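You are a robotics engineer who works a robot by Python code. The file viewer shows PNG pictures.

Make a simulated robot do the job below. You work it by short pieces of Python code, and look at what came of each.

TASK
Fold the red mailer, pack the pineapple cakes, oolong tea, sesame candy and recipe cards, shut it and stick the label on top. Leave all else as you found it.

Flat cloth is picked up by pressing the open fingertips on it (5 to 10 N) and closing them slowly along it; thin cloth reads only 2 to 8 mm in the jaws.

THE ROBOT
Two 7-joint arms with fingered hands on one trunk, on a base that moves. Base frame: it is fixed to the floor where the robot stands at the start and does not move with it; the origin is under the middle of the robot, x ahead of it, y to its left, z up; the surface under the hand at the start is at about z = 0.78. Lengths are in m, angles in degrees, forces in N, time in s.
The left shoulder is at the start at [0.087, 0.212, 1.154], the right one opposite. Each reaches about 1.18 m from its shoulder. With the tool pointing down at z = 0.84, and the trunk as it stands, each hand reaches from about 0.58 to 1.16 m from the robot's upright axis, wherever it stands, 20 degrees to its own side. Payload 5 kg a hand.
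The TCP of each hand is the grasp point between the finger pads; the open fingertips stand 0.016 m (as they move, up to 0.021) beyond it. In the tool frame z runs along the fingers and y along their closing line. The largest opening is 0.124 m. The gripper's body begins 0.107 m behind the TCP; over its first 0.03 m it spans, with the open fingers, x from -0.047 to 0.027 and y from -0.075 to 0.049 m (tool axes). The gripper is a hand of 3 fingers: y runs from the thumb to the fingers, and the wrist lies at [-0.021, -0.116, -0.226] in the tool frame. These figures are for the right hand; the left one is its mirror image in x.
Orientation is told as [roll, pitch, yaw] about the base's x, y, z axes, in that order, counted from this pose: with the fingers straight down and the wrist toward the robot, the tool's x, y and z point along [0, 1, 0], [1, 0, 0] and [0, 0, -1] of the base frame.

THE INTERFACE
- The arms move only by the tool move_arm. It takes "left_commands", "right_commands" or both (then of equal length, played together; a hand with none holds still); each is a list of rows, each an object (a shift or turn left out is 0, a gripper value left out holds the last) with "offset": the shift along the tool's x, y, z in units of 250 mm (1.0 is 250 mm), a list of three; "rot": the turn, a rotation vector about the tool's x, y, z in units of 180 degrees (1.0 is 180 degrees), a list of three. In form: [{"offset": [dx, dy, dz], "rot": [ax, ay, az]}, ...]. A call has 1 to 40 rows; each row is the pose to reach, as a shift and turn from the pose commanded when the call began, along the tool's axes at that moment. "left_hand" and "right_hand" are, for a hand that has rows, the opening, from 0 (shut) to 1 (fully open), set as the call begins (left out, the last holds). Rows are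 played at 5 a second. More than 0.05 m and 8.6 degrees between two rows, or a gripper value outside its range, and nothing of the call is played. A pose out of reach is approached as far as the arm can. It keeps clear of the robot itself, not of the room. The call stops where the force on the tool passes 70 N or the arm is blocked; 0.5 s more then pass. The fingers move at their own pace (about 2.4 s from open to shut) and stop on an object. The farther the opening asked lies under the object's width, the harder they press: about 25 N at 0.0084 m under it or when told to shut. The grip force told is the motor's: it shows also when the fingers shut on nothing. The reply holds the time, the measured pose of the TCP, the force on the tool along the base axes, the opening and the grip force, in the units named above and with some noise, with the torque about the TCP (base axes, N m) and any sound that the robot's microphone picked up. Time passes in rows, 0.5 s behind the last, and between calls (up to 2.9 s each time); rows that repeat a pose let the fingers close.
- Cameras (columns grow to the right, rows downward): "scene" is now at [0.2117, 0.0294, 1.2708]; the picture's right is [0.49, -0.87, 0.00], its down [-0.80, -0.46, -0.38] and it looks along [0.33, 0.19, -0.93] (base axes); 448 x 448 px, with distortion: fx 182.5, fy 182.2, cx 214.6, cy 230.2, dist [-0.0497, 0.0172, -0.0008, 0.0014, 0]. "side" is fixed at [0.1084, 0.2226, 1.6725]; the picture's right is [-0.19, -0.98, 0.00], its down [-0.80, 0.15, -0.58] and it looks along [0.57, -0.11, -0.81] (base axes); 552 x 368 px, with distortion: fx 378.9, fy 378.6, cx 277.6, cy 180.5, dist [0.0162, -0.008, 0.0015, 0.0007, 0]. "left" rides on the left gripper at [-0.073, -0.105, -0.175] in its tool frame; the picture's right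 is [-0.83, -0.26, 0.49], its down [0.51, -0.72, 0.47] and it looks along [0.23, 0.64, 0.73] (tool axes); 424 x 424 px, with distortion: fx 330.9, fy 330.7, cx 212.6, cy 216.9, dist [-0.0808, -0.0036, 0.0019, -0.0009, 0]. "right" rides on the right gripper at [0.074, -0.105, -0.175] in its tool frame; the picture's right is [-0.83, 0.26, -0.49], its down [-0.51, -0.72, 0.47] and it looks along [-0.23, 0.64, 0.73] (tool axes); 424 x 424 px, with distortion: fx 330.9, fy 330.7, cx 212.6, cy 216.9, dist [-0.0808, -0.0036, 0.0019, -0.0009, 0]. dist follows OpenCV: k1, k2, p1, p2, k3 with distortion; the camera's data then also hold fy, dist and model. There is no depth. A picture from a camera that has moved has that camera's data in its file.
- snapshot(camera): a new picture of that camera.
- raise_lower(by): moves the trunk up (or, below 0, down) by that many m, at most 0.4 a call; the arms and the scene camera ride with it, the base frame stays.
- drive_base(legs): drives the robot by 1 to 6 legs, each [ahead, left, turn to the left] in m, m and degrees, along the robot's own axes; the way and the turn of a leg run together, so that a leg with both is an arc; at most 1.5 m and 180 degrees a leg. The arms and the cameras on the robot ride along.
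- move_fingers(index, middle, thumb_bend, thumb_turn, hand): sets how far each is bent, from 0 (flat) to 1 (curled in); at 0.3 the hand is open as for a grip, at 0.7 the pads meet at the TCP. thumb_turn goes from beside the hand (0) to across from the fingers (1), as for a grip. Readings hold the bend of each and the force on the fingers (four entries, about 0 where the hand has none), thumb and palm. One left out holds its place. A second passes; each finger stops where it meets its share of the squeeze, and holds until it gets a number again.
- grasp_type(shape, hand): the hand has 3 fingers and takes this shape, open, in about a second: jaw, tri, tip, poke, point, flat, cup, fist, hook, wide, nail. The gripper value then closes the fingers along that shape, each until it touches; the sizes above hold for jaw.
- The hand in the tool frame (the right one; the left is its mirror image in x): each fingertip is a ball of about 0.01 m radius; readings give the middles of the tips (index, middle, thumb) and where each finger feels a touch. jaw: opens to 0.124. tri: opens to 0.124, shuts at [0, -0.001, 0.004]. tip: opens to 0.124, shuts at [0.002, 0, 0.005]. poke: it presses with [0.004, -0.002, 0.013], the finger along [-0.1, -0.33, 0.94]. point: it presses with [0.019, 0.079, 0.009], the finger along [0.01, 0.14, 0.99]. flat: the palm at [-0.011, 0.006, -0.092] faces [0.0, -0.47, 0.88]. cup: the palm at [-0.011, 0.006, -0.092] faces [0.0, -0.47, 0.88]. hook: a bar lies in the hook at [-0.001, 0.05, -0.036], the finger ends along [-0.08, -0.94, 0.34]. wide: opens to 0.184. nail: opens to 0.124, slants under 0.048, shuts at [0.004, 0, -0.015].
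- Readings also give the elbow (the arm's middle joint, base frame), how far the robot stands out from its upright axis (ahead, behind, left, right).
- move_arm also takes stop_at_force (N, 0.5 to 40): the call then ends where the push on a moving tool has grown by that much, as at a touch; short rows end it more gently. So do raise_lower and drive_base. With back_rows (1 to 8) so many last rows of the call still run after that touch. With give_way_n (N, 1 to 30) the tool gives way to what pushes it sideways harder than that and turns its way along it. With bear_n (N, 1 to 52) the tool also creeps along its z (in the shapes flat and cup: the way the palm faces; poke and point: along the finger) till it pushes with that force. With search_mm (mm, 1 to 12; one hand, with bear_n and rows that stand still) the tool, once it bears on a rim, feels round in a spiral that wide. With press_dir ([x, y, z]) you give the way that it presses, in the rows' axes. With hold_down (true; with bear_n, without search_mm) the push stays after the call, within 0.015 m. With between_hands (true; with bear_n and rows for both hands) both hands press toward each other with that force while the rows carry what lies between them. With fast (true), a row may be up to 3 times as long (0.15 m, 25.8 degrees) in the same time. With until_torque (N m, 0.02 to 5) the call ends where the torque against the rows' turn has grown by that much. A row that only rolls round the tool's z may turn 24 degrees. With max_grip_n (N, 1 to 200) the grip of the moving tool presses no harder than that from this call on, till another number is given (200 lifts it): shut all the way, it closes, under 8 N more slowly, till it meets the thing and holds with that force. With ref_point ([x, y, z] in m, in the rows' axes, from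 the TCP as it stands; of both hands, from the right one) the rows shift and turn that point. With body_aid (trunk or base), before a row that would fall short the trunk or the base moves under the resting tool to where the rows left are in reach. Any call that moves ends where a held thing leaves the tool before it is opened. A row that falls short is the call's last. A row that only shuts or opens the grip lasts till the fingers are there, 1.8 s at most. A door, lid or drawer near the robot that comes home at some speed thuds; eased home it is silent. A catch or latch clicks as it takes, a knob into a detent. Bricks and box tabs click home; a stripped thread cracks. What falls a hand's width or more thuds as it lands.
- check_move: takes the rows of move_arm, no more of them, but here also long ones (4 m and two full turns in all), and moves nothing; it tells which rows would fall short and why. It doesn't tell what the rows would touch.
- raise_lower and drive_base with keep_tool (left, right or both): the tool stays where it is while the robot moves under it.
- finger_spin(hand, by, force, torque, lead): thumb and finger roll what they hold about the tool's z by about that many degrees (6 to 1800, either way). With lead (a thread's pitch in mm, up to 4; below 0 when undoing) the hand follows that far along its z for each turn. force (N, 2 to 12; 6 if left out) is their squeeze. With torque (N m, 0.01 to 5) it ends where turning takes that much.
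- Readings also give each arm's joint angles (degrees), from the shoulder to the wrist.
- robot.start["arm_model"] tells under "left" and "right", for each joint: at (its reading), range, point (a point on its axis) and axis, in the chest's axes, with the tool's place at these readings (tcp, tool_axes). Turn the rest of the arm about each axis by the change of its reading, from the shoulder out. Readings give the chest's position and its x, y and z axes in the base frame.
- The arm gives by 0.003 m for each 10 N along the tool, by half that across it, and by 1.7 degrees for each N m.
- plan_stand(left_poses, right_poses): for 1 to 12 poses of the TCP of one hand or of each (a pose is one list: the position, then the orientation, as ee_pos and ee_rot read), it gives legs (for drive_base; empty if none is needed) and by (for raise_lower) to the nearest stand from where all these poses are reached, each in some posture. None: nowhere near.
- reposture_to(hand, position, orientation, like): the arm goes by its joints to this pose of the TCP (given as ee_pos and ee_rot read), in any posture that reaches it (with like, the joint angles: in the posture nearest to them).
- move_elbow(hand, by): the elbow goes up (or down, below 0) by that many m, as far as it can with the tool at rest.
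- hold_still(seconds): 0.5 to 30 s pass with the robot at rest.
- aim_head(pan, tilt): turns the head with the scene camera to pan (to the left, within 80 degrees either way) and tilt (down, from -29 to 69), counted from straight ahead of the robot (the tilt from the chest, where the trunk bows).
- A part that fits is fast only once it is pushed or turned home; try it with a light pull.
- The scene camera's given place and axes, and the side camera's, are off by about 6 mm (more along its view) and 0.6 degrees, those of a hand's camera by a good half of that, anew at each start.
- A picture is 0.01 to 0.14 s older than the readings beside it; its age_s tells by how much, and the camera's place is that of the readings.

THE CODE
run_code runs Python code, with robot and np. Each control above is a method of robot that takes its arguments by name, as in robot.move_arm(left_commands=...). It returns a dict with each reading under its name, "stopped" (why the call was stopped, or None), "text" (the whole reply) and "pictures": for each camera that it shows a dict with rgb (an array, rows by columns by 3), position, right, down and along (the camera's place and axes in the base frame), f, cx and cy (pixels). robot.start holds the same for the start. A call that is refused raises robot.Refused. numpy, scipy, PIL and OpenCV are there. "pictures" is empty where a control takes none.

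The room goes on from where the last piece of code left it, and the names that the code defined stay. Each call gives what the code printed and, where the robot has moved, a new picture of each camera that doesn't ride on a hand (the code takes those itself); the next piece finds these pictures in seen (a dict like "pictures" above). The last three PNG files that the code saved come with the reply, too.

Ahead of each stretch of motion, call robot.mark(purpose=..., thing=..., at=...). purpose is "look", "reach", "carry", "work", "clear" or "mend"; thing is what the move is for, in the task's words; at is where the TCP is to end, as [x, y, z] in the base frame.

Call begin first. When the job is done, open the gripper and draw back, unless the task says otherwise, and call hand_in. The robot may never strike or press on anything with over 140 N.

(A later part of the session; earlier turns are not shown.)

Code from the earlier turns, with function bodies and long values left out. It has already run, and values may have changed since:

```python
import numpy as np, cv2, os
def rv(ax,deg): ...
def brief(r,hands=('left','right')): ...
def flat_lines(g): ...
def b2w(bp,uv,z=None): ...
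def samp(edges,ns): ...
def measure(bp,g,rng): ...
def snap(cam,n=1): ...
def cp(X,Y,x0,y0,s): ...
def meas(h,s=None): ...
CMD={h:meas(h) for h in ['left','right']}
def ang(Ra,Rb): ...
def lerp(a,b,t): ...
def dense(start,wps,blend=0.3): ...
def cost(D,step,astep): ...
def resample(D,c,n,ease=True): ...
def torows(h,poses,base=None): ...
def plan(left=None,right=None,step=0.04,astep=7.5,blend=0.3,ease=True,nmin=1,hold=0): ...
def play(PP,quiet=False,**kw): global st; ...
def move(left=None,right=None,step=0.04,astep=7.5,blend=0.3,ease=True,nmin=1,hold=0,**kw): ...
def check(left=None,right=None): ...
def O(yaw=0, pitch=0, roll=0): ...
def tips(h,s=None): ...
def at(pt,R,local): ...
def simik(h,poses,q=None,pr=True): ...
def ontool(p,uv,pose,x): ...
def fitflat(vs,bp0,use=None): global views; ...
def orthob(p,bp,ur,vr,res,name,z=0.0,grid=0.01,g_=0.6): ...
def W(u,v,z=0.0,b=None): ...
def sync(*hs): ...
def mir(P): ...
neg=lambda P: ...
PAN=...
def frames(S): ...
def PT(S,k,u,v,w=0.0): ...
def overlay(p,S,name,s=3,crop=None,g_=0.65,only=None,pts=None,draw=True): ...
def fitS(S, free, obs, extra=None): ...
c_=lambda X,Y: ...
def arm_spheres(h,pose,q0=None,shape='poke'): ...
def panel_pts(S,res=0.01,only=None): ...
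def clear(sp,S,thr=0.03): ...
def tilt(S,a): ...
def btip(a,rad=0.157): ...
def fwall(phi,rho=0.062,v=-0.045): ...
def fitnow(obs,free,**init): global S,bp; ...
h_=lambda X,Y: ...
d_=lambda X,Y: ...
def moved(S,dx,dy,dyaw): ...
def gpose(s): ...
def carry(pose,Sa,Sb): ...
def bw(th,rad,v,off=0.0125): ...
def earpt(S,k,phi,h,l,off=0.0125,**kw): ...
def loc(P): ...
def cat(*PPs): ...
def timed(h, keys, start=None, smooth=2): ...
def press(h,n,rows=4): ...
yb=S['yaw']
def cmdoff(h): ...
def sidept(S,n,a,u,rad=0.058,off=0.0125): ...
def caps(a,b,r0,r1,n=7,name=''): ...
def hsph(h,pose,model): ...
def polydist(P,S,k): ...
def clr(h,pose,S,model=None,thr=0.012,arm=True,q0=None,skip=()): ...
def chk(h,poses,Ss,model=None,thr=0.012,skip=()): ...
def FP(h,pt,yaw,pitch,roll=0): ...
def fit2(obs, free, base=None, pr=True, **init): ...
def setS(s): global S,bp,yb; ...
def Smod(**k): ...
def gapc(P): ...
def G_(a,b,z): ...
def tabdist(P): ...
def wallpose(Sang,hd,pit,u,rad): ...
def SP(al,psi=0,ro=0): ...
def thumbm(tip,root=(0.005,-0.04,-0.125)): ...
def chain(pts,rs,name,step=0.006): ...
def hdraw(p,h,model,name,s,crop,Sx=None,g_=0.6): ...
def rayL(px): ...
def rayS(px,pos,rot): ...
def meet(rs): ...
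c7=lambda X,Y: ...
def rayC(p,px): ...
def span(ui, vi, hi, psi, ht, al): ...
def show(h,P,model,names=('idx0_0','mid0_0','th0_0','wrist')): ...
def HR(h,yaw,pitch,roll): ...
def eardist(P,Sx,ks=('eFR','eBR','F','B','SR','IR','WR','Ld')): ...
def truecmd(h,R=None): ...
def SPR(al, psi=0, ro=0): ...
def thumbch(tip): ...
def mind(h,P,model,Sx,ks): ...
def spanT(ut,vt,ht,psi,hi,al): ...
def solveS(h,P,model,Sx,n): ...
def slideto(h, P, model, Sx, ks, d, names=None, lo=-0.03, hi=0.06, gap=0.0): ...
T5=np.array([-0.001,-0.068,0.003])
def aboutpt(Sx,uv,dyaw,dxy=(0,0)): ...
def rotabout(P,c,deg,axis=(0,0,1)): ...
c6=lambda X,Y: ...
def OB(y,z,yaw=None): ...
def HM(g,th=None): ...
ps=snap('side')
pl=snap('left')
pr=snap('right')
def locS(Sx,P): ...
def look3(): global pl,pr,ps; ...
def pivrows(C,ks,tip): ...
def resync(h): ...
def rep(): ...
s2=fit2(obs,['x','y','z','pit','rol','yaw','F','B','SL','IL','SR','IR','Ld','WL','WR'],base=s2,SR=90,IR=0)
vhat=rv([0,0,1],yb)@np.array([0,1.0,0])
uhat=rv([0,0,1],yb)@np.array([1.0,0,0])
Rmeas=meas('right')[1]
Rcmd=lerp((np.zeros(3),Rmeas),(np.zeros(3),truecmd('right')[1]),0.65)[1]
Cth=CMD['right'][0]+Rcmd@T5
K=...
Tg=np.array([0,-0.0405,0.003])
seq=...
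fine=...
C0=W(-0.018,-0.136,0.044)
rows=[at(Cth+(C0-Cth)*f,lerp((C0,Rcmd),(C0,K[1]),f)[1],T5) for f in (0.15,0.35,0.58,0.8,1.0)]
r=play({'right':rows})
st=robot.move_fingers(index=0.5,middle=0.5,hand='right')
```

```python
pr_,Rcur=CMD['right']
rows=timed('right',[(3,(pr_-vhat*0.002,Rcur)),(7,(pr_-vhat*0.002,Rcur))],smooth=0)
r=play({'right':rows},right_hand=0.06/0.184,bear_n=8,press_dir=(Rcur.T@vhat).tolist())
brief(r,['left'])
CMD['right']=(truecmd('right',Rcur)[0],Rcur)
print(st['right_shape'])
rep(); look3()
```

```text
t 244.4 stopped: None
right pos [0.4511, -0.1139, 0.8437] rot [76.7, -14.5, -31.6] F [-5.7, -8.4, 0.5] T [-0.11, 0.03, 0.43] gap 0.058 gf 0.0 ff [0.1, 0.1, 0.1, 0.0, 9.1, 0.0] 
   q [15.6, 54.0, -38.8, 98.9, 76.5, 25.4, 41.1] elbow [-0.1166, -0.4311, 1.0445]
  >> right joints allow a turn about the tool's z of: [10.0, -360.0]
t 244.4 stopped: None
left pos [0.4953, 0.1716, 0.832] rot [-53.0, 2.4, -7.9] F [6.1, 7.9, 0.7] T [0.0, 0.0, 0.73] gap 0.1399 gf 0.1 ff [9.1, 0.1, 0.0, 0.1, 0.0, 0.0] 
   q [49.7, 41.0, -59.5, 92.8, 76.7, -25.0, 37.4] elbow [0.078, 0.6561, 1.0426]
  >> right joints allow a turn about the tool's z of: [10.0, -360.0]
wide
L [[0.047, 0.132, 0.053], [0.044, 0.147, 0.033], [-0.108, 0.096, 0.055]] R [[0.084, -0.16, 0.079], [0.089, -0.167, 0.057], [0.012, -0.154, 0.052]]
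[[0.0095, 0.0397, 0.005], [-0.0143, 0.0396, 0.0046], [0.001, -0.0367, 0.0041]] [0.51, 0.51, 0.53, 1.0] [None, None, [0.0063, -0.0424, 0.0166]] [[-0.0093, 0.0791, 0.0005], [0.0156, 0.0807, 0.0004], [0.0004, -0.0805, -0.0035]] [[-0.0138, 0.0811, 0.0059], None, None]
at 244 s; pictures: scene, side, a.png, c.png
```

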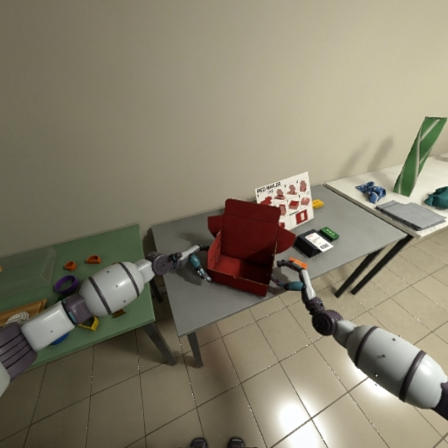

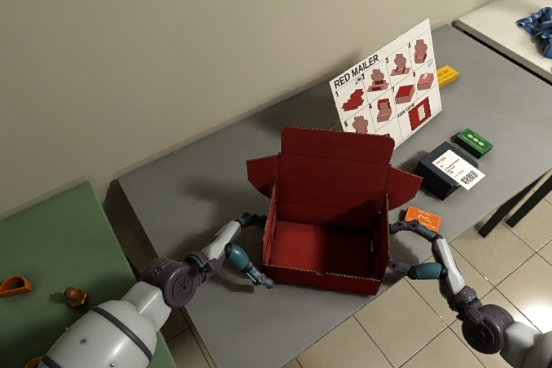

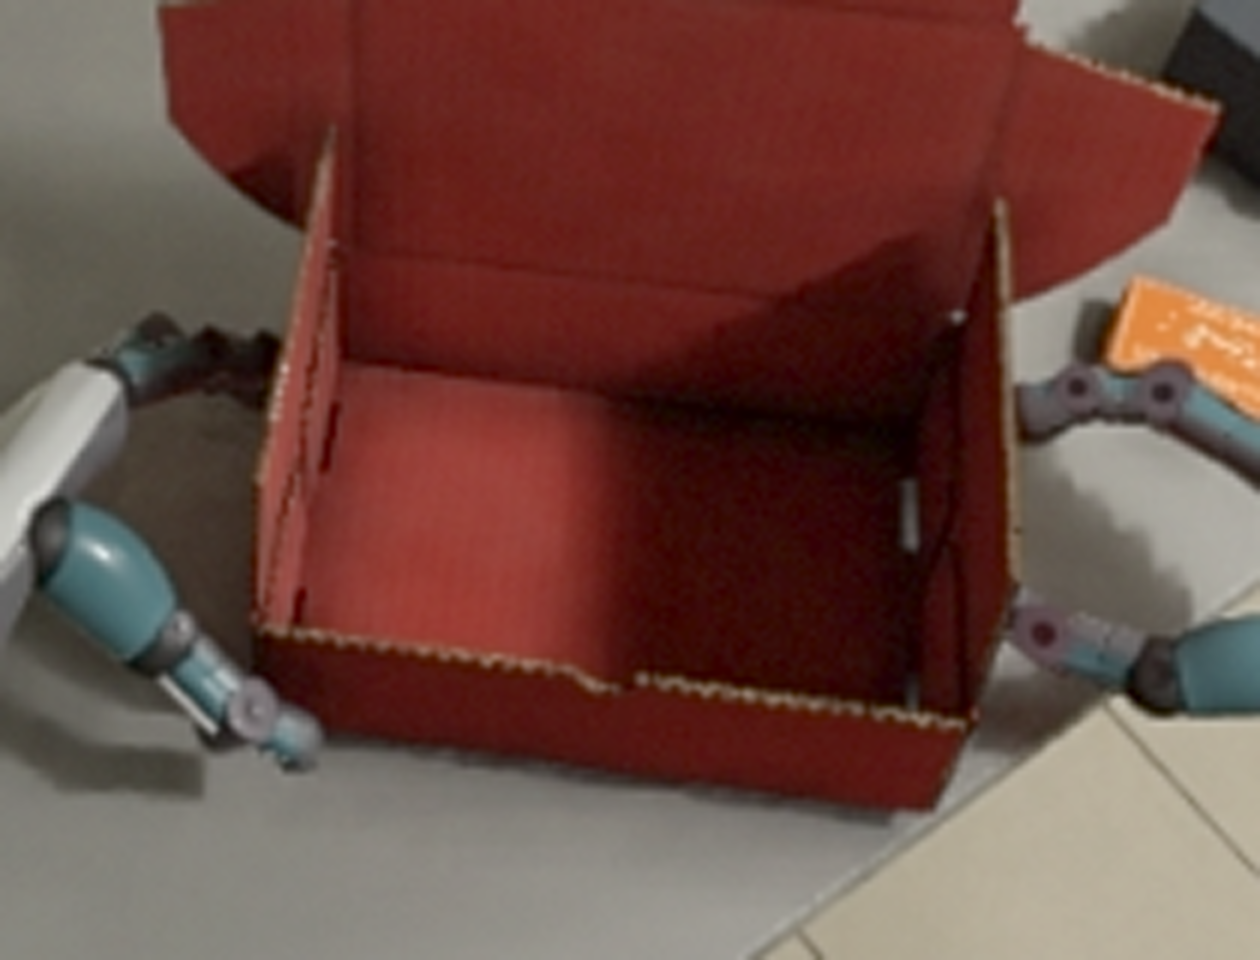

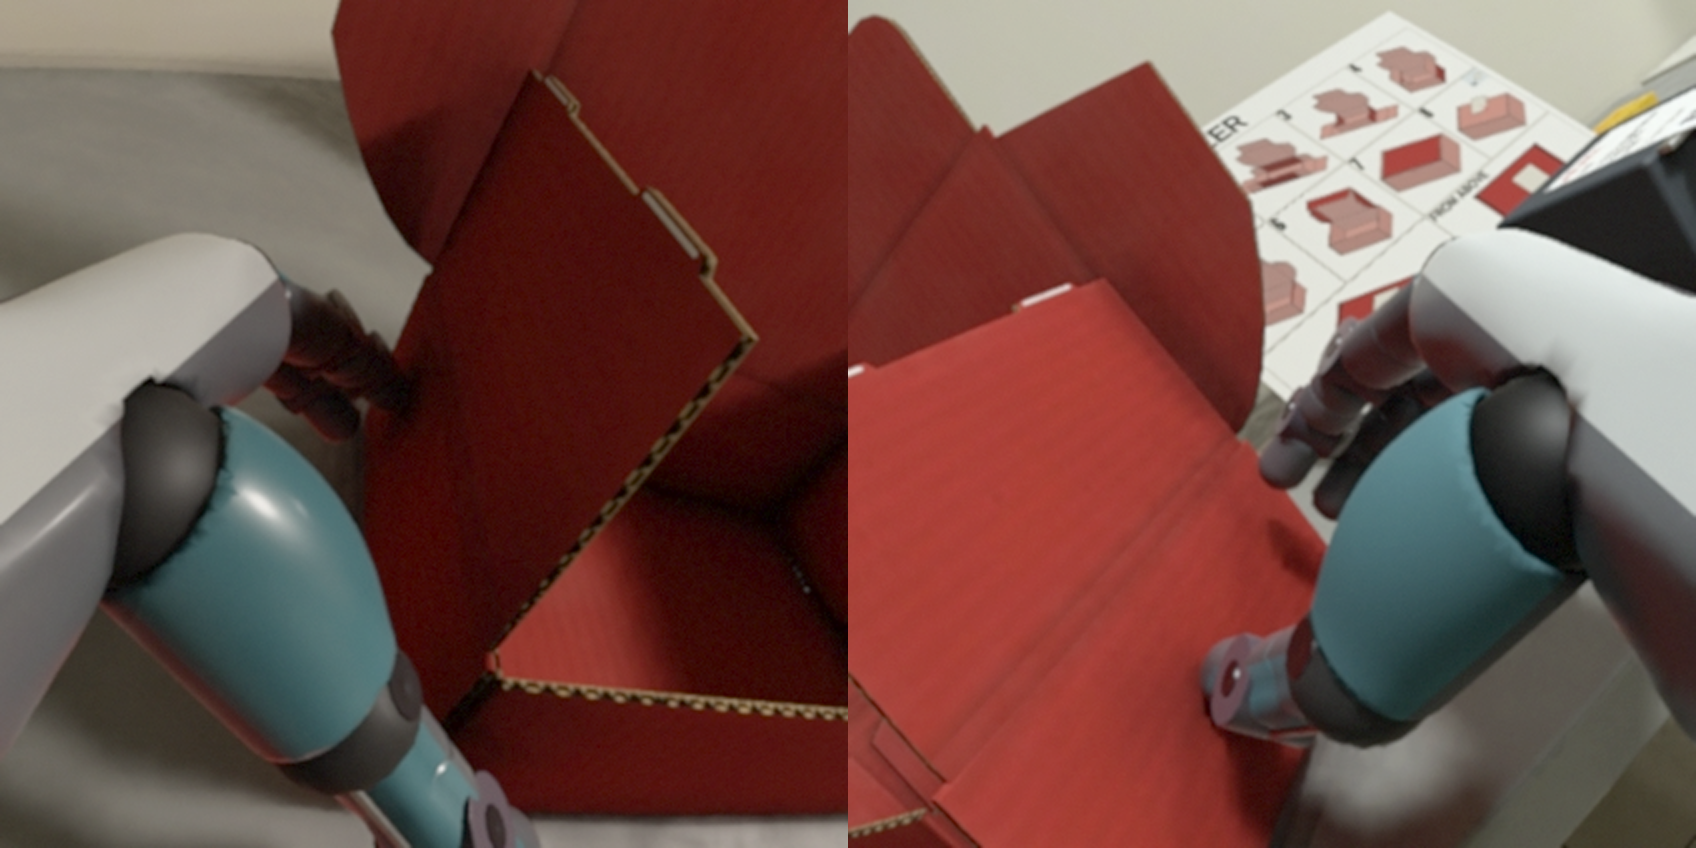

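```python
obs=[(ps,c6(160,8),'WL',0.305,0.1935),(ps,c6(268,630),'F',-0.1696,0.1273),(ps,c6(968,722),'F',-0.1696,-0.1273),(ps,c6(937,810),'base',-0.0866,-0.1302),
(ps,c6(340,360),'base',0.0866,0.1302),(ps,c6(1000,203),'IR',0.081,-0.3015),(ps,c6(1015,585),'IR',-0.081,-0.3015),(ps,c6(333,128),'IL',0.081,0.3015),
(ps,c6(1028,27),'Ld',0.339,-0.1195),(ps,c6(1222,105),'WR',0.305,-0.1935),(ps,c6(342,245),'B',0.1696,0.1273),(ps,c6(957,315),'B',0.1696,-0.1273),
(pl,h_(533,72),'IL',0.081,0.3015),(pl,h_(755,338),'IL',-0.081,0.3015),(pl,h_(487,660),'SL',-0.0875,0.2145),(pl,h_(502,685),'F',-0.1696,0.1273),(pl,h_(432,268),'SL',0.0875,0.2145),
(pr,h_(1105-848,279),'IR',0.081,-0.3015),(pr,h_(1245-848,440),'SR',0.0875,-0.2145),(pr,h_(932-848,800),'SR',-0.0875,-0.2145),(pr,h_(1147-848,63),'WR',0.305,-0.1935),(pr,h_(988-848,126),'Ld',0.339,-0.1195)]
s2=fit2(obs,['x','y','z','pit','rol','yaw','F','B','SL','IL','SR','IR','Ld','WL','WR'],base=s2,SR=90,IR=0)
print(locS(s2,tips('left')),locS(s2,tips('right')))
print([np.round(PT(s2,'base',u,v),4).tolist() for u,v in PAN['base'][3]])
overlay(ps,s2,'a.png',5,(220,115,440,305))
overlay(pr,s2,'c.png',2)
```

```text
{'x': 0.4803, 'y': 0.0399, 'z': 0.7902, 'pit': 4.0382, 'rol': -0.9682, 'yaw': -20.3956, 'F': 86.3755, 'B': 87.4737, 'SL': 89.3229, 'IL': 3.8684, 'SR': 88.6828, 'IR': 3.3133, 'Ld': 0.7815, 'WL': 5.1883, 'WR': 1.3572} res [0.7, 0.1, -1.0, 0.4, -0.3, 2.2, -1.0, 1.3, -0.7, -0.1, 1.5, 0.1, 1.1, 0.4, 1.2, -0.7, 0.8, -0.1, 0.2, 2.4, -0.1, -0.5, 0.5, 0.7, 4.1, -0.8, -0.6, 0.1, -0.0, 0.4, 0.4, -0.4, -0.4, 1.5, -2.5, 0.2, -0.7, -0.3, 0.1, -1.9, 0.4, 0.8, -0.0, 0.7]
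[[ 0.0436  0.1391  0.0512]
 [ 0.0425  0.1543  0.0314]
 [-0.114   0.1135  0.041 ]] [[ 0.0581 -0.1558  0.073 ]
 [ 0.0641 -0.1623  0.0509]
 [-0.0109 -0.144   0.0413]]
[[0.3541, -0.052, 0.7985], [0.5161, -0.1122, 0.7863], [0.6065, 0.1319, 0.7819], [0.4446, 0.1921, 0.7941]]
at 244 s; pictures: a.png, c.png
```

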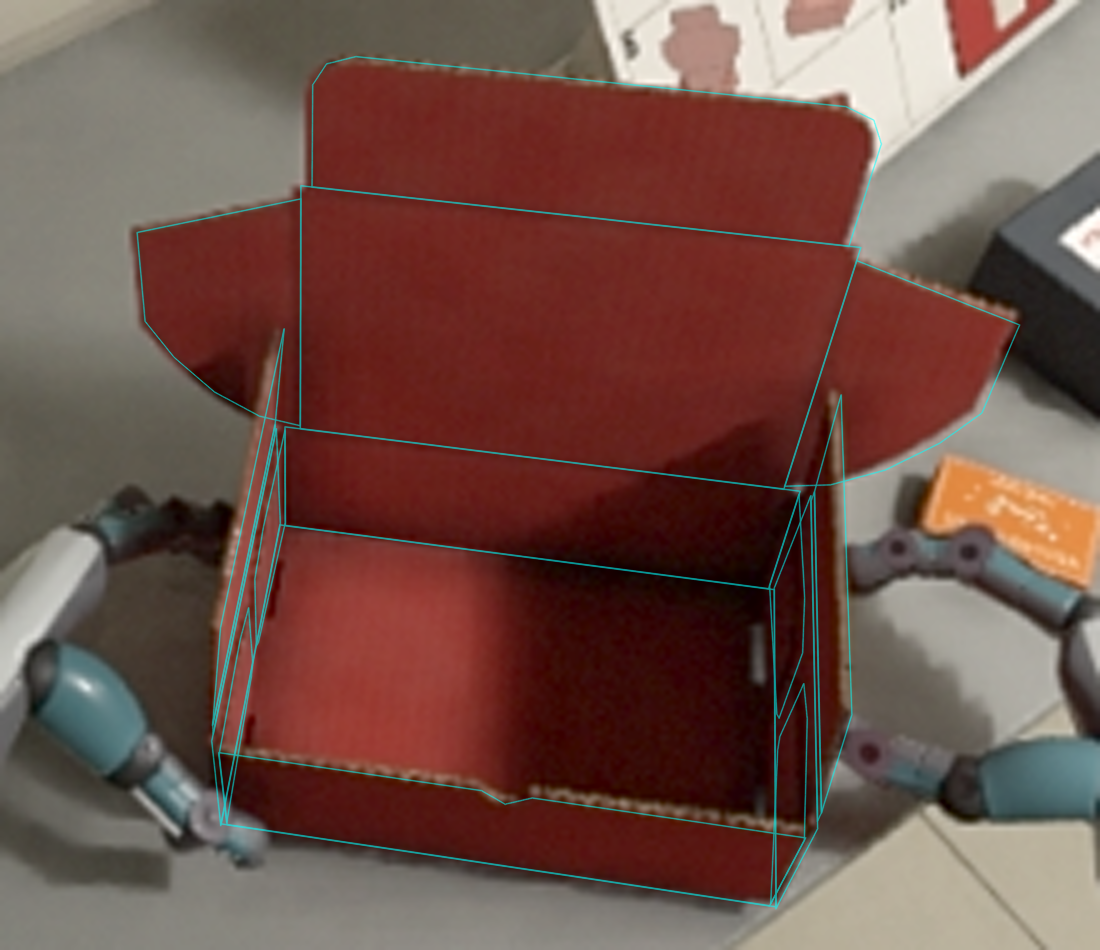

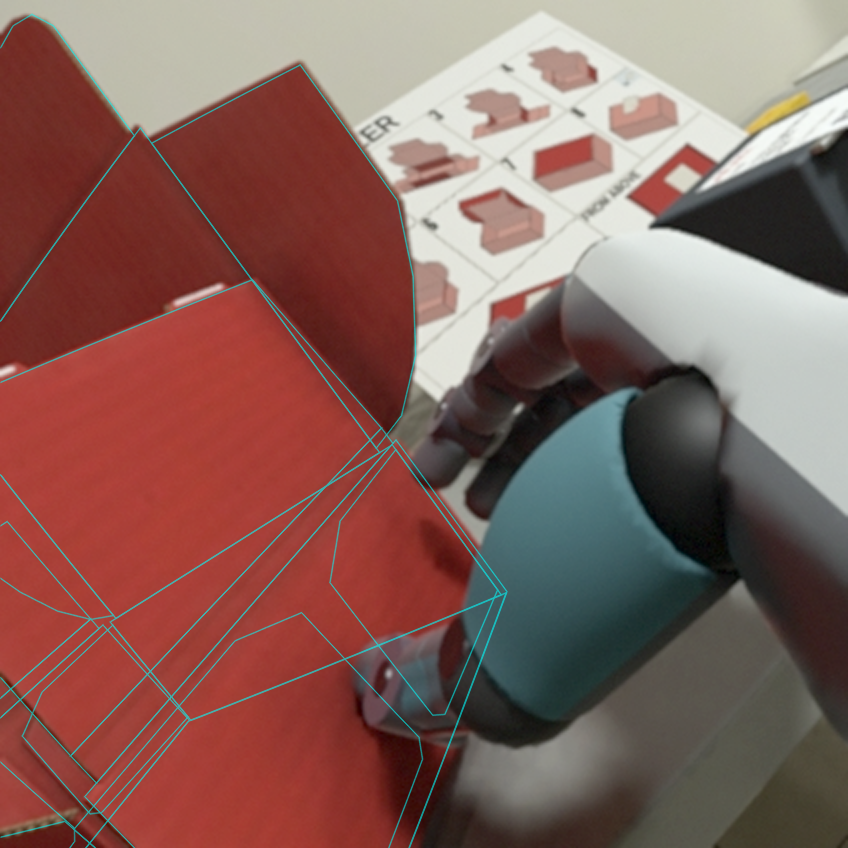

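```python
setS(dict(s2,pit=0,rol=0,z=0.7825,x=s2['x']+0.002,y=s2['y']-0.001))
def axes():
    global uhat,vhat
    vhat=rv([0,0,1],yb)@np.array([0,1.0,0]); uhat=rv([0,0,1],yb)@np.array([1.0,0,0])
axes(); zhat=np.array([0,0,1.0])
pr_,Rcur=CMD['right']; print((rv([0,0,1],-yb)@Rcur).round(2))
E=np.array([0.005,-0.040,0.014])
Ew=pr_+Rcur@E; print(loc(Ew),loc(pr_+Rcur@np.array([0,-0.0405,0.004])),loc(tips('right')))
K=[Rcur,OB((0.72,-0.17,0.68),(0.25,0.96,-0.08)),OB((0.36,-0.08,0.93),(0.15,0.98,-0.02)),OB((0.25,0.42,0.87),(0.05,0.89,-0.44)),OB((0.12,0.73,0.67),(0.03,0.67,-0.74)),OB((0.05,0.94,0.34),(0.05,0.34,-0.94)),OB((0,1,0),(0.1,0,-1))]
Cb=pr_+Rcur@np.array([0,-0.0405,0.004])
seq=[at(Ew,K[0],E),at(Ew,K[1],E),at(Ew,K[2],E)]+[at(Cb+[0,0,-0.008],R,(0,-0.048,0.004)) for R in K[3:5]]+[at(Cb+[0,0,-0.008],K[5],(0,-0.03,0.004)),at(Cb+[0,0,-0.008],K[6],(0,-0.016,0.004))]
fine=[]
for a,b in zip(seq[:-1],seq[1:]):
    n=int(np.ceil(ang(a[1],b[1])/6.5)); fine+=[lerp(a,b,(i+1)/n) for i in range(n)]
chk('right',fine,Smod(),HM(0.06),thr=0.008,skip=('SR','eFR','IR','TR','eBR'))
check(right=fine)
```

```text
[[-0.2   0.95  0.25]
 [ 0.25 -0.2   0.95]
 [ 0.95  0.25 -0.2 ]]
[[-0.012 -0.13   0.055]] [[-0.014 -0.14   0.052]] [[ 0.061 -0.154  0.079]
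 [ 0.066 -0.161  0.057]
 [-0.01  -0.143  0.052]]
0 [ 0.45  -0.111  0.848] [ 17  53 -41  96  69  32  45]  {}
1 [ 0.449 -0.111  0.852] [ 18  52 -43  94  64  37  46]  {}
2 [ 0.448 -0.11   0.855] [ 20  52 -44  92  59  42  47]  {}
3 [ 0.446 -0.109  0.858] [ 21  51 -45  89  54  47  47]  {}
4 [ 0.445 -0.108  0.861] [ 22  50 -46  87  50  51  47]  {}
5 [ 0.443 -0.107  0.864] [ 23  49 -47  84  46  56  47]  {}
6 [ 0.441 -0.105  0.866] [ 25  49 -48  82  42  60  48]  {}
7 [ 0.439 -0.104  0.868] [ 26  48 -49  79  38  64  47]  {}
8 [ 0.438 -0.103  0.87 ] [ 28  47 -50  76  35  68  47]  {}
9 [ 0.436 -0.101  0.872] [ 30  47 -51  74  31  71  46]  {}
10 [ 0.436 -0.096  0.872] [ 31  49 -52  76  29  67  46]  {}
11 [ 0.436 -0.091  0.871] [ 32  52 -53  79  26  63  46]  {}
12 [ 0.437 -0.086  0.871] [ 34  54 -55  81  23  59  46]  {}
13 [ 0.437 -0.081  0.87 ] [ 36  56 -57  84  20  54  47]  {}
14 [ 0.438 -0.076  0.87 ] [ 39  58 -59  86  17  49  49]  {}
15 [ 0.437 -0.072  0.868] [ 41  60 -61  88  13  45  50]  {}
16 [ 0.437 -0.068  0.866] [ 45  61 -64  90   8  41  53]  {}
17 [ 0.437 -0.064  0.864] [ 49  62 -68  92   4  36  56]  {}
18 [ 0.437 -0.06   0.861] [ 53  63 -72  94  -2  32  60]  {}
19 [ 0.436 -0.06   0.856] [ 59  64 -78  96  -8  28  66]  {}
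20 [ 0.434 -0.061  0.851] [ 65  65 -85  98 -16  25  73]  {}
21 [ 0.433 -0.062  0.846] [ 74  65 -93 100 -24  21  82]  {}
22 [ 0.431 -0.063  0.84 ] [  83   64 -104  101  -32   18   91]  {}
23 [ 0.43  -0.066  0.838] [  92   62 -114  102  -39   15  100]  {}
24 [ 0.429 -0.068  0.835] [ 102   59 -126  103  -46   13  109]  {}
25 [ 0.427 -0.07   0.833] [ 110   54 -137  104  -50   10  116]  {}
26 [ 0.426 -0.073  0.83 ] [ 116   49 -145  105  -59    8  129]  {}
right : every row is in reach
right fingertips at the last pose, as now bent (base frame): [[0.432, -0.033, 0.824], [0.455, -0.041, 0.826], [0.412, -0.107, 0.827]]
at 244 s; pictures: scene, side
```

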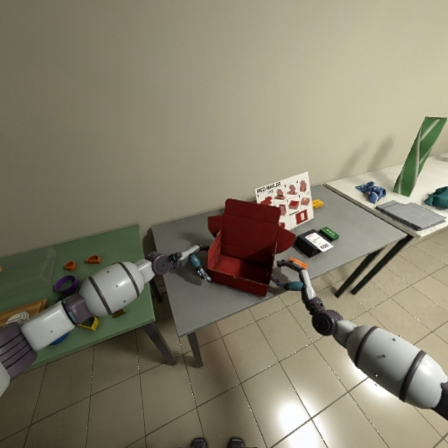

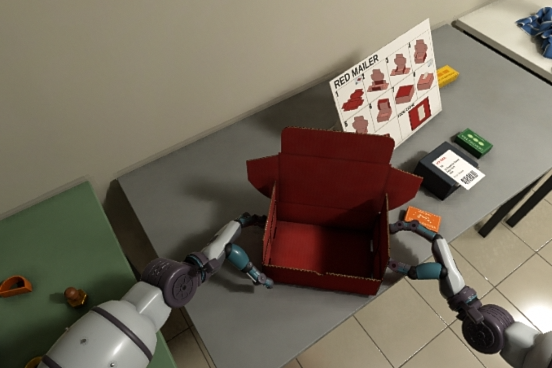

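```python
K[2]=OB((0.36,-0.06,0.93),(0.15,0.98,-0.03))
rows=timed('right',[(4,at(Ew-0.001*zhat,K[1],E)),(9,at(Ew-0.003*zhat,K[2],E))],smooth=1)
rows=[at(Ew-0.003*zhat*(i+1)/len(rows),P[1],E) for i,P in enumerate(rows)]
robot.mark(purpose='reach',thing='red mailer: fingers up behind the right inner wall',at=rows[-1][0].tolist())
r=play({'right':rows})
brief(r,['left'])
rep(); look3()
```

```text
t 246.7 stopped: None
right pos [0.4353, -0.1023, 0.8685] rot [85.1, -68.5, -25.7] F [-4.2, -7.0, -0.7] T [-0.28, 0.17, 0.18] gap 0.06 gf 0.1 ff [0.1, 0.0, 0.0, 0.0, 7.5, 0.0] 
   q [29.0, 48.0, -50.1, 75.5, 30.7, 68.6, 45.7] elbow [-0.043, -0.401, 1.0192]
  >> right joints allow a turn about the tool's z of: [270.0, -220.0]
t 246.7 stopped: None
left pos [0.495, 0.1707, 0.8331] rot [-52.9, 2.4, -8.1] F [4.6, 6.9, -1.2] T [-0.01, 0.05, 0.62] gap 0.1403 gf 0.1 ff [7.6, 0.0, 0.0, 0.0, 0.0, 0.0] 
   q [49.8, 40.9, -59.6, 92.7, 77.1, -25.2, 36.9] elbow [0.0773, 0.6531, 1.0413]
  >> right joints allow a turn about the tool's z of: [270.0, -220.0]
L [[0.044, 0.14, 0.055], [0.042, 0.154, 0.035], [-0.113, 0.114, 0.056]] R [[0.012, -0.144, 0.126], [0.033, -0.148, 0.117], [-0.01, -0.145, 0.049]]
[[0.0095, 0.0397, 0.005], [-0.0143, 0.0396, 0.0046], [0.0011, -0.0402, 0.0025]] [0.51, 0.51, 0.5, 1.0] [None, None, [0.0065, -0.045, 0.0142]] [[-0.009, 0.0784, -0.0007], [0.0156, 0.0807, 0.0004], [0.0004, -0.0805, -0.0035]] [[-0.0126, 0.0801, 0.005], None, None]
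at 247 s; pictures: scene, side, a.png, c.png
```

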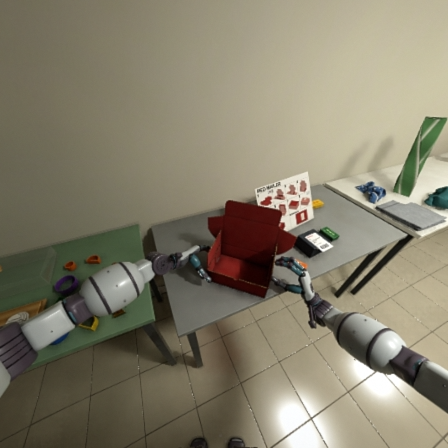

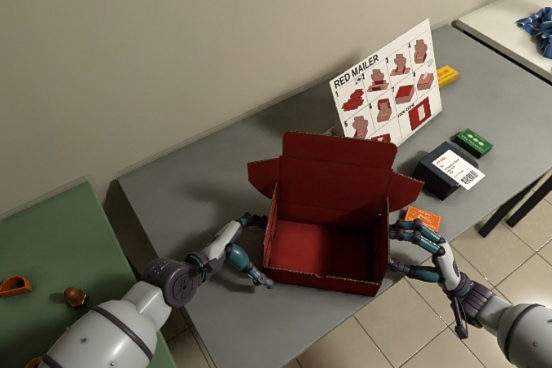

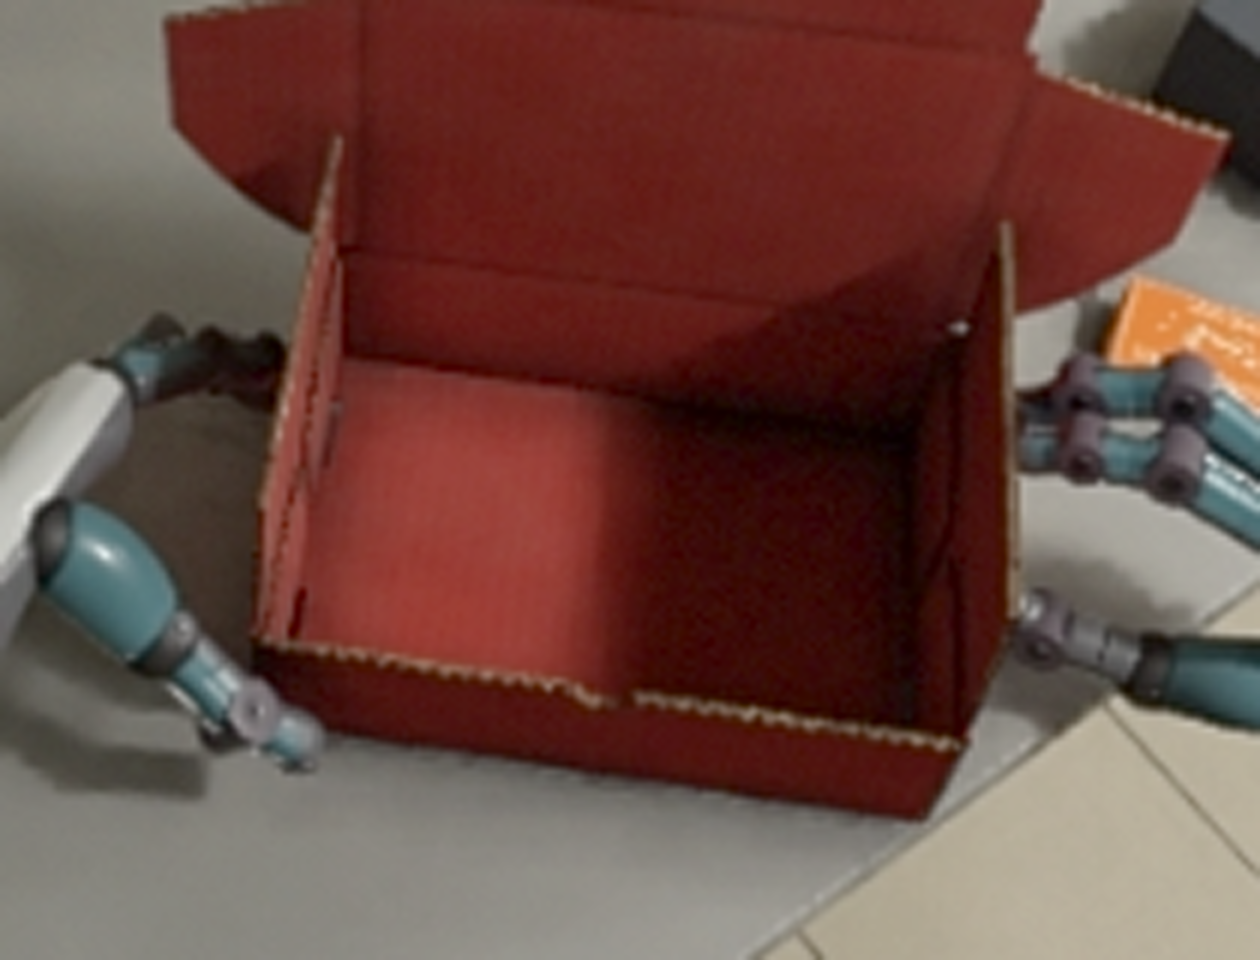

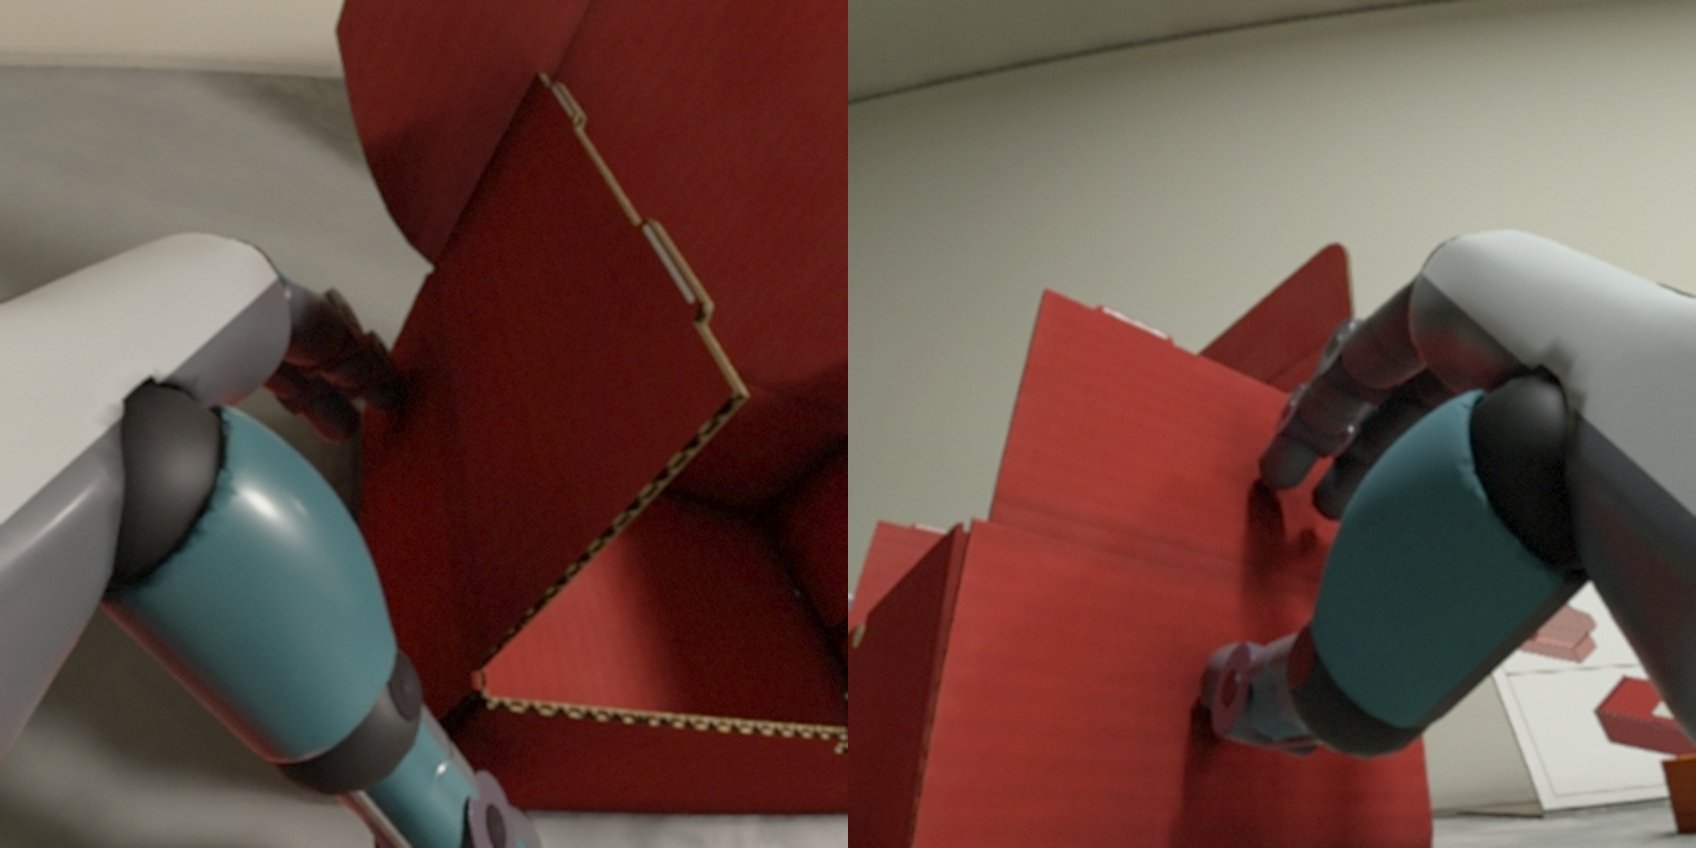

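```python
pr_,Rcur=CMD['right']
Tb0=np.array([0,-0.0405,0.004]); Tb1=np.array([0,-0.048,0.0035])
Cb=pr_+Rcur@Tb0; print(loc(Cb))
K3=OB((0.25,0.42,0.87),(0.05,0.89,-0.44)); K4=OB((0.12,0.73,0.67),(0.03,0.67,-0.74))
Rr_=[lerp((Cb,Rcur),(Cb,K3),f)[1] for f in (0.1,0.3,0.53,0.77,1)]+[lerp((Cb,K3),(Cb,K4),f)[1] for f in (0.27,0.54,0.8,1,1)]
rows=[]
for i,R_ in enumerate(Rr_):
    f=min(1,(i+1)/2); e=min(1,(i+1)/9)
    rows.append(at(Cb+vhat*0.004*e-zhat*(0.005*f-0.003*e),R_,Tb0+(Tb1-Tb0)*f))
print([round(float(ang(a[1],b[1])),1) for a,b in zip(rows[:-1],rows[1:])])
robot.mark(purpose='work',thing='red mailer: fold the right inner wall over the ears',at=rows[-1][0].tolist())
r=play({'right':rows},right_hand=0.075/0.184,bear_n=9,press_dir=(Rcur.T@vhat).tolist())
brief(r,['left'])
if r['stopped'] or ang(meas('right')[1],K4)>3: resync('right')
else: CMD['right']=(truecmd('right',K4)[0],K4)
rep(); look3()
```

```text
[[-0.009 -0.14   0.049]]
[5.8, 6.6, 6.9, 6.6, 6.2, 6.2, 5.9, 4.6, 0.0]
t 249.0 stopped: None
right pos [0.4409, -0.0671, 0.87] rot [4.2, -41.0, 59.6] F [-0.4, -1.4, 2.9] T [0.02, -0.08, -0.08] gap 0.0625 gf 0.5 ff [0.1, 2.2, 0.0, 0.0, 0.6, 0.0] 
   q [53.7, 64.5, -71.5, 95.3, -4.1, 31.1, 62.7] elbow [0.0091, -0.4777, 1.1656]
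  >> right joints allow a turn about the tool's z of: [200.0, -250.0]
t 249.0 stopped: None
left pos [0.4937, 0.1682, 0.8314] rot [-53.0, 2.6, -8.9] F [0.9, 2.6, -0.9] T [0.01, 0.1, 0.21] gap 0.141 gf 0.0 ff [2.4, 0.1, 0.0, 0.0, 0.1, 0.0] 
   q [50.0, 40.7, -59.8, 92.5, 78.3, -25.6, 35.5] elbow [0.0783, 0.6517, 1.0422]
  >> right joints allow a turn about the tool's z of: [200.0, -250.0]
L [[0.044, 0.137, 0.054], [0.042, 0.15, 0.033], [-0.114, 0.112, 0.054]] R [[-0.005, -0.082, 0.11], [0.02, -0.084, 0.11], [-0.007, -0.143, 0.056]]
[[0.0083, 0.038, 0.0043], [-0.0162, 0.0401, 0.0038], [-0.0005, -0.0427, 0.0043]] [0.51, 0.51, 0.49, 1.0] [None, [-0.0217, 0.038, 0.0156], [0.0005, -0.0358, 0.0105]] [[-0.0095, 0.079, -0.0016], [0.0156, 0.0807, 0.0004], [0.0004, -0.0805, -0.0035]] [[-0.0128, 0.0774, 0.0045], None, None]
at 249 s; pictures: scene, side, a.png, c.png
```

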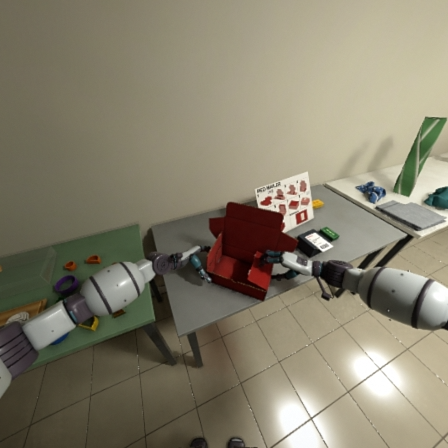

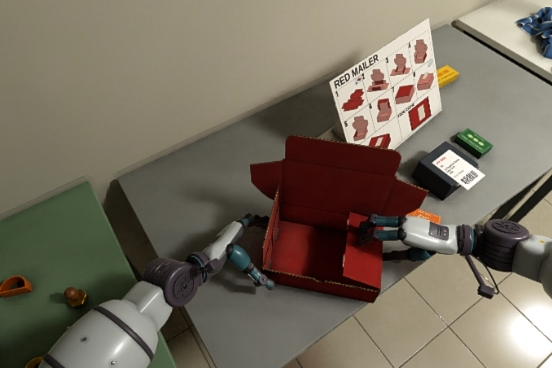

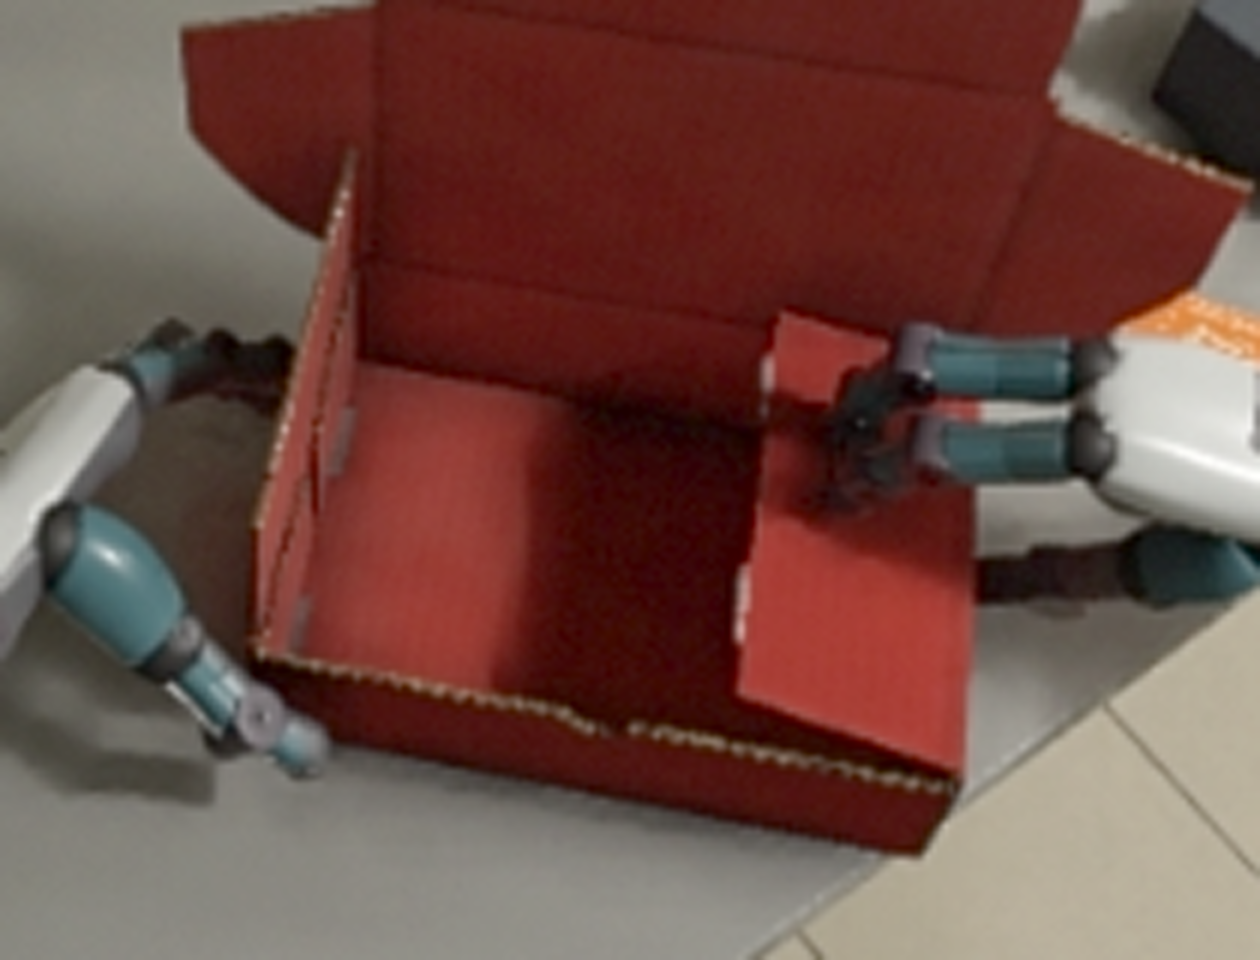

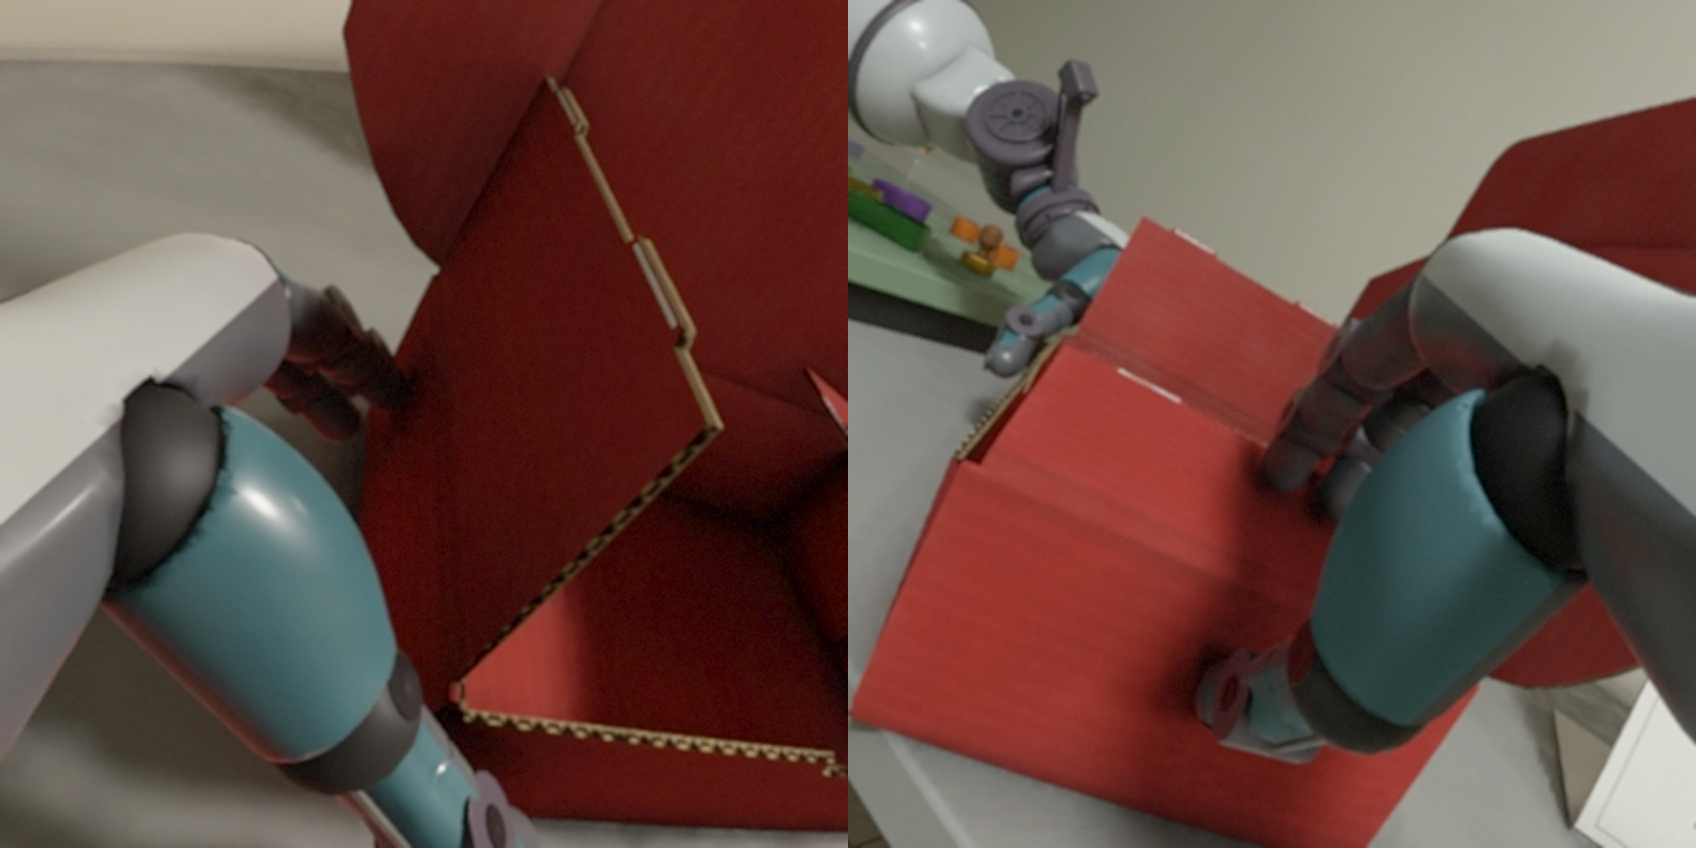

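```python
pr_,Rcur=CMD['right']
Tb1=np.array(st['right_fingertips'][2]); Cb=pr_+Rcur@Tb1; print(loc(Cb),(rv([0,0,1],-yb)@Rcur).round(2))
K5=OB((0.05,0.93,0.36),(0.06,0.36,-0.93),yb-1.5)
rows=[at(Cb+vhat*dv+zhat*dz,lerp((Cb,Rcur),(Cb,K5),f)[1],Tb1) for f,dv,dz in ((0.1,0.003,0),(0.33,0.0045,-0.001),(0.58,0.005,-0.003),(0.82,0.005,-0.005),(1,0.005,-0.006))]
check(right=rows)
robot.mark(purpose='work',thing='red mailer: fold the right inner wall down into the box',at=rows[-1][0].tolist())
r=play({'right':rows})
brief(r,['left'])
rep(); look3()
```

```text
[[-0.007 -0.142  0.054]] [[-0.99  0.12  0.03]
 [ 0.11  0.73  0.67]
 [ 0.06  0.67 -0.74]]
right : every row is in reach
right fingertips at the last pose, as now bent (base frame): [[0.453, -0.015, 0.859], [0.475, -0.025, 0.86], [0.428, -0.088, 0.832]]
t 250.6 stopped: None
right pos [0.4431, -0.053, 0.8515] rot [-2.6, -20.3, 64.6] F [-1.6, -2.7, 2.7] T [0.01, -0.02, -0.02] gap 0.0633 gf 1.0 ff [0.1, 1.3, 0.1, 0.1, 2.7, 0.0] 
   q [85.0, 63.0, -105.3, 101.7, -32.9, 14.9, 93.7] elbow [0.0828, -0.4705, 1.2529]
  >> right joints allow a turn about the tool's z of: [170.0, -260.0]
t 250.6 stopped: None
left pos [0.4931, 0.1693, 0.8322] rot [-52.9, 2.5, -8.8] F [1.7, 3.3, -0.9] T [0.03, 0.04, 0.28] gap 0.1393 gf 0.1 ff [3.7, 0.1, 0.0, 0.1, 0.1, 0.0] 
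   q [49.9, 40.7, -59.8, 92.6, 78.2, -25.5, 35.7] elbow [0.0802, 0.6533, 1.0407]
  >> right joints allow a turn about the tool's z of: [170.0, -260.0]
L [[0.045, 0.137, 0.055], [0.041, 0.151, 0.034], [-0.115, 0.113, 0.055]] R [[-0.01, -0.061, 0.078], [0.014, -0.063, 0.078], [-0.008, -0.141, 0.049]]
[[0.0085, 0.0385, 0.0045], [-0.0151, 0.039, 0.0051], [0.0001, -0.0458, 0.0039]] [0.51, 0.51, 0.48, 1.0] [None, [-0.0103, 0.0385, 0.016], [-0.0004, -0.0371, 0.007]] [[-0.0098, 0.0809, -0.001], [0.0156, 0.0807, 0.0004], [0.0004, -0.0805, -0.0035]] [[-0.0125, 0.0791, 0.0052], None, None]
at 251 s; pictures: scene, side, a.png, c.png
```

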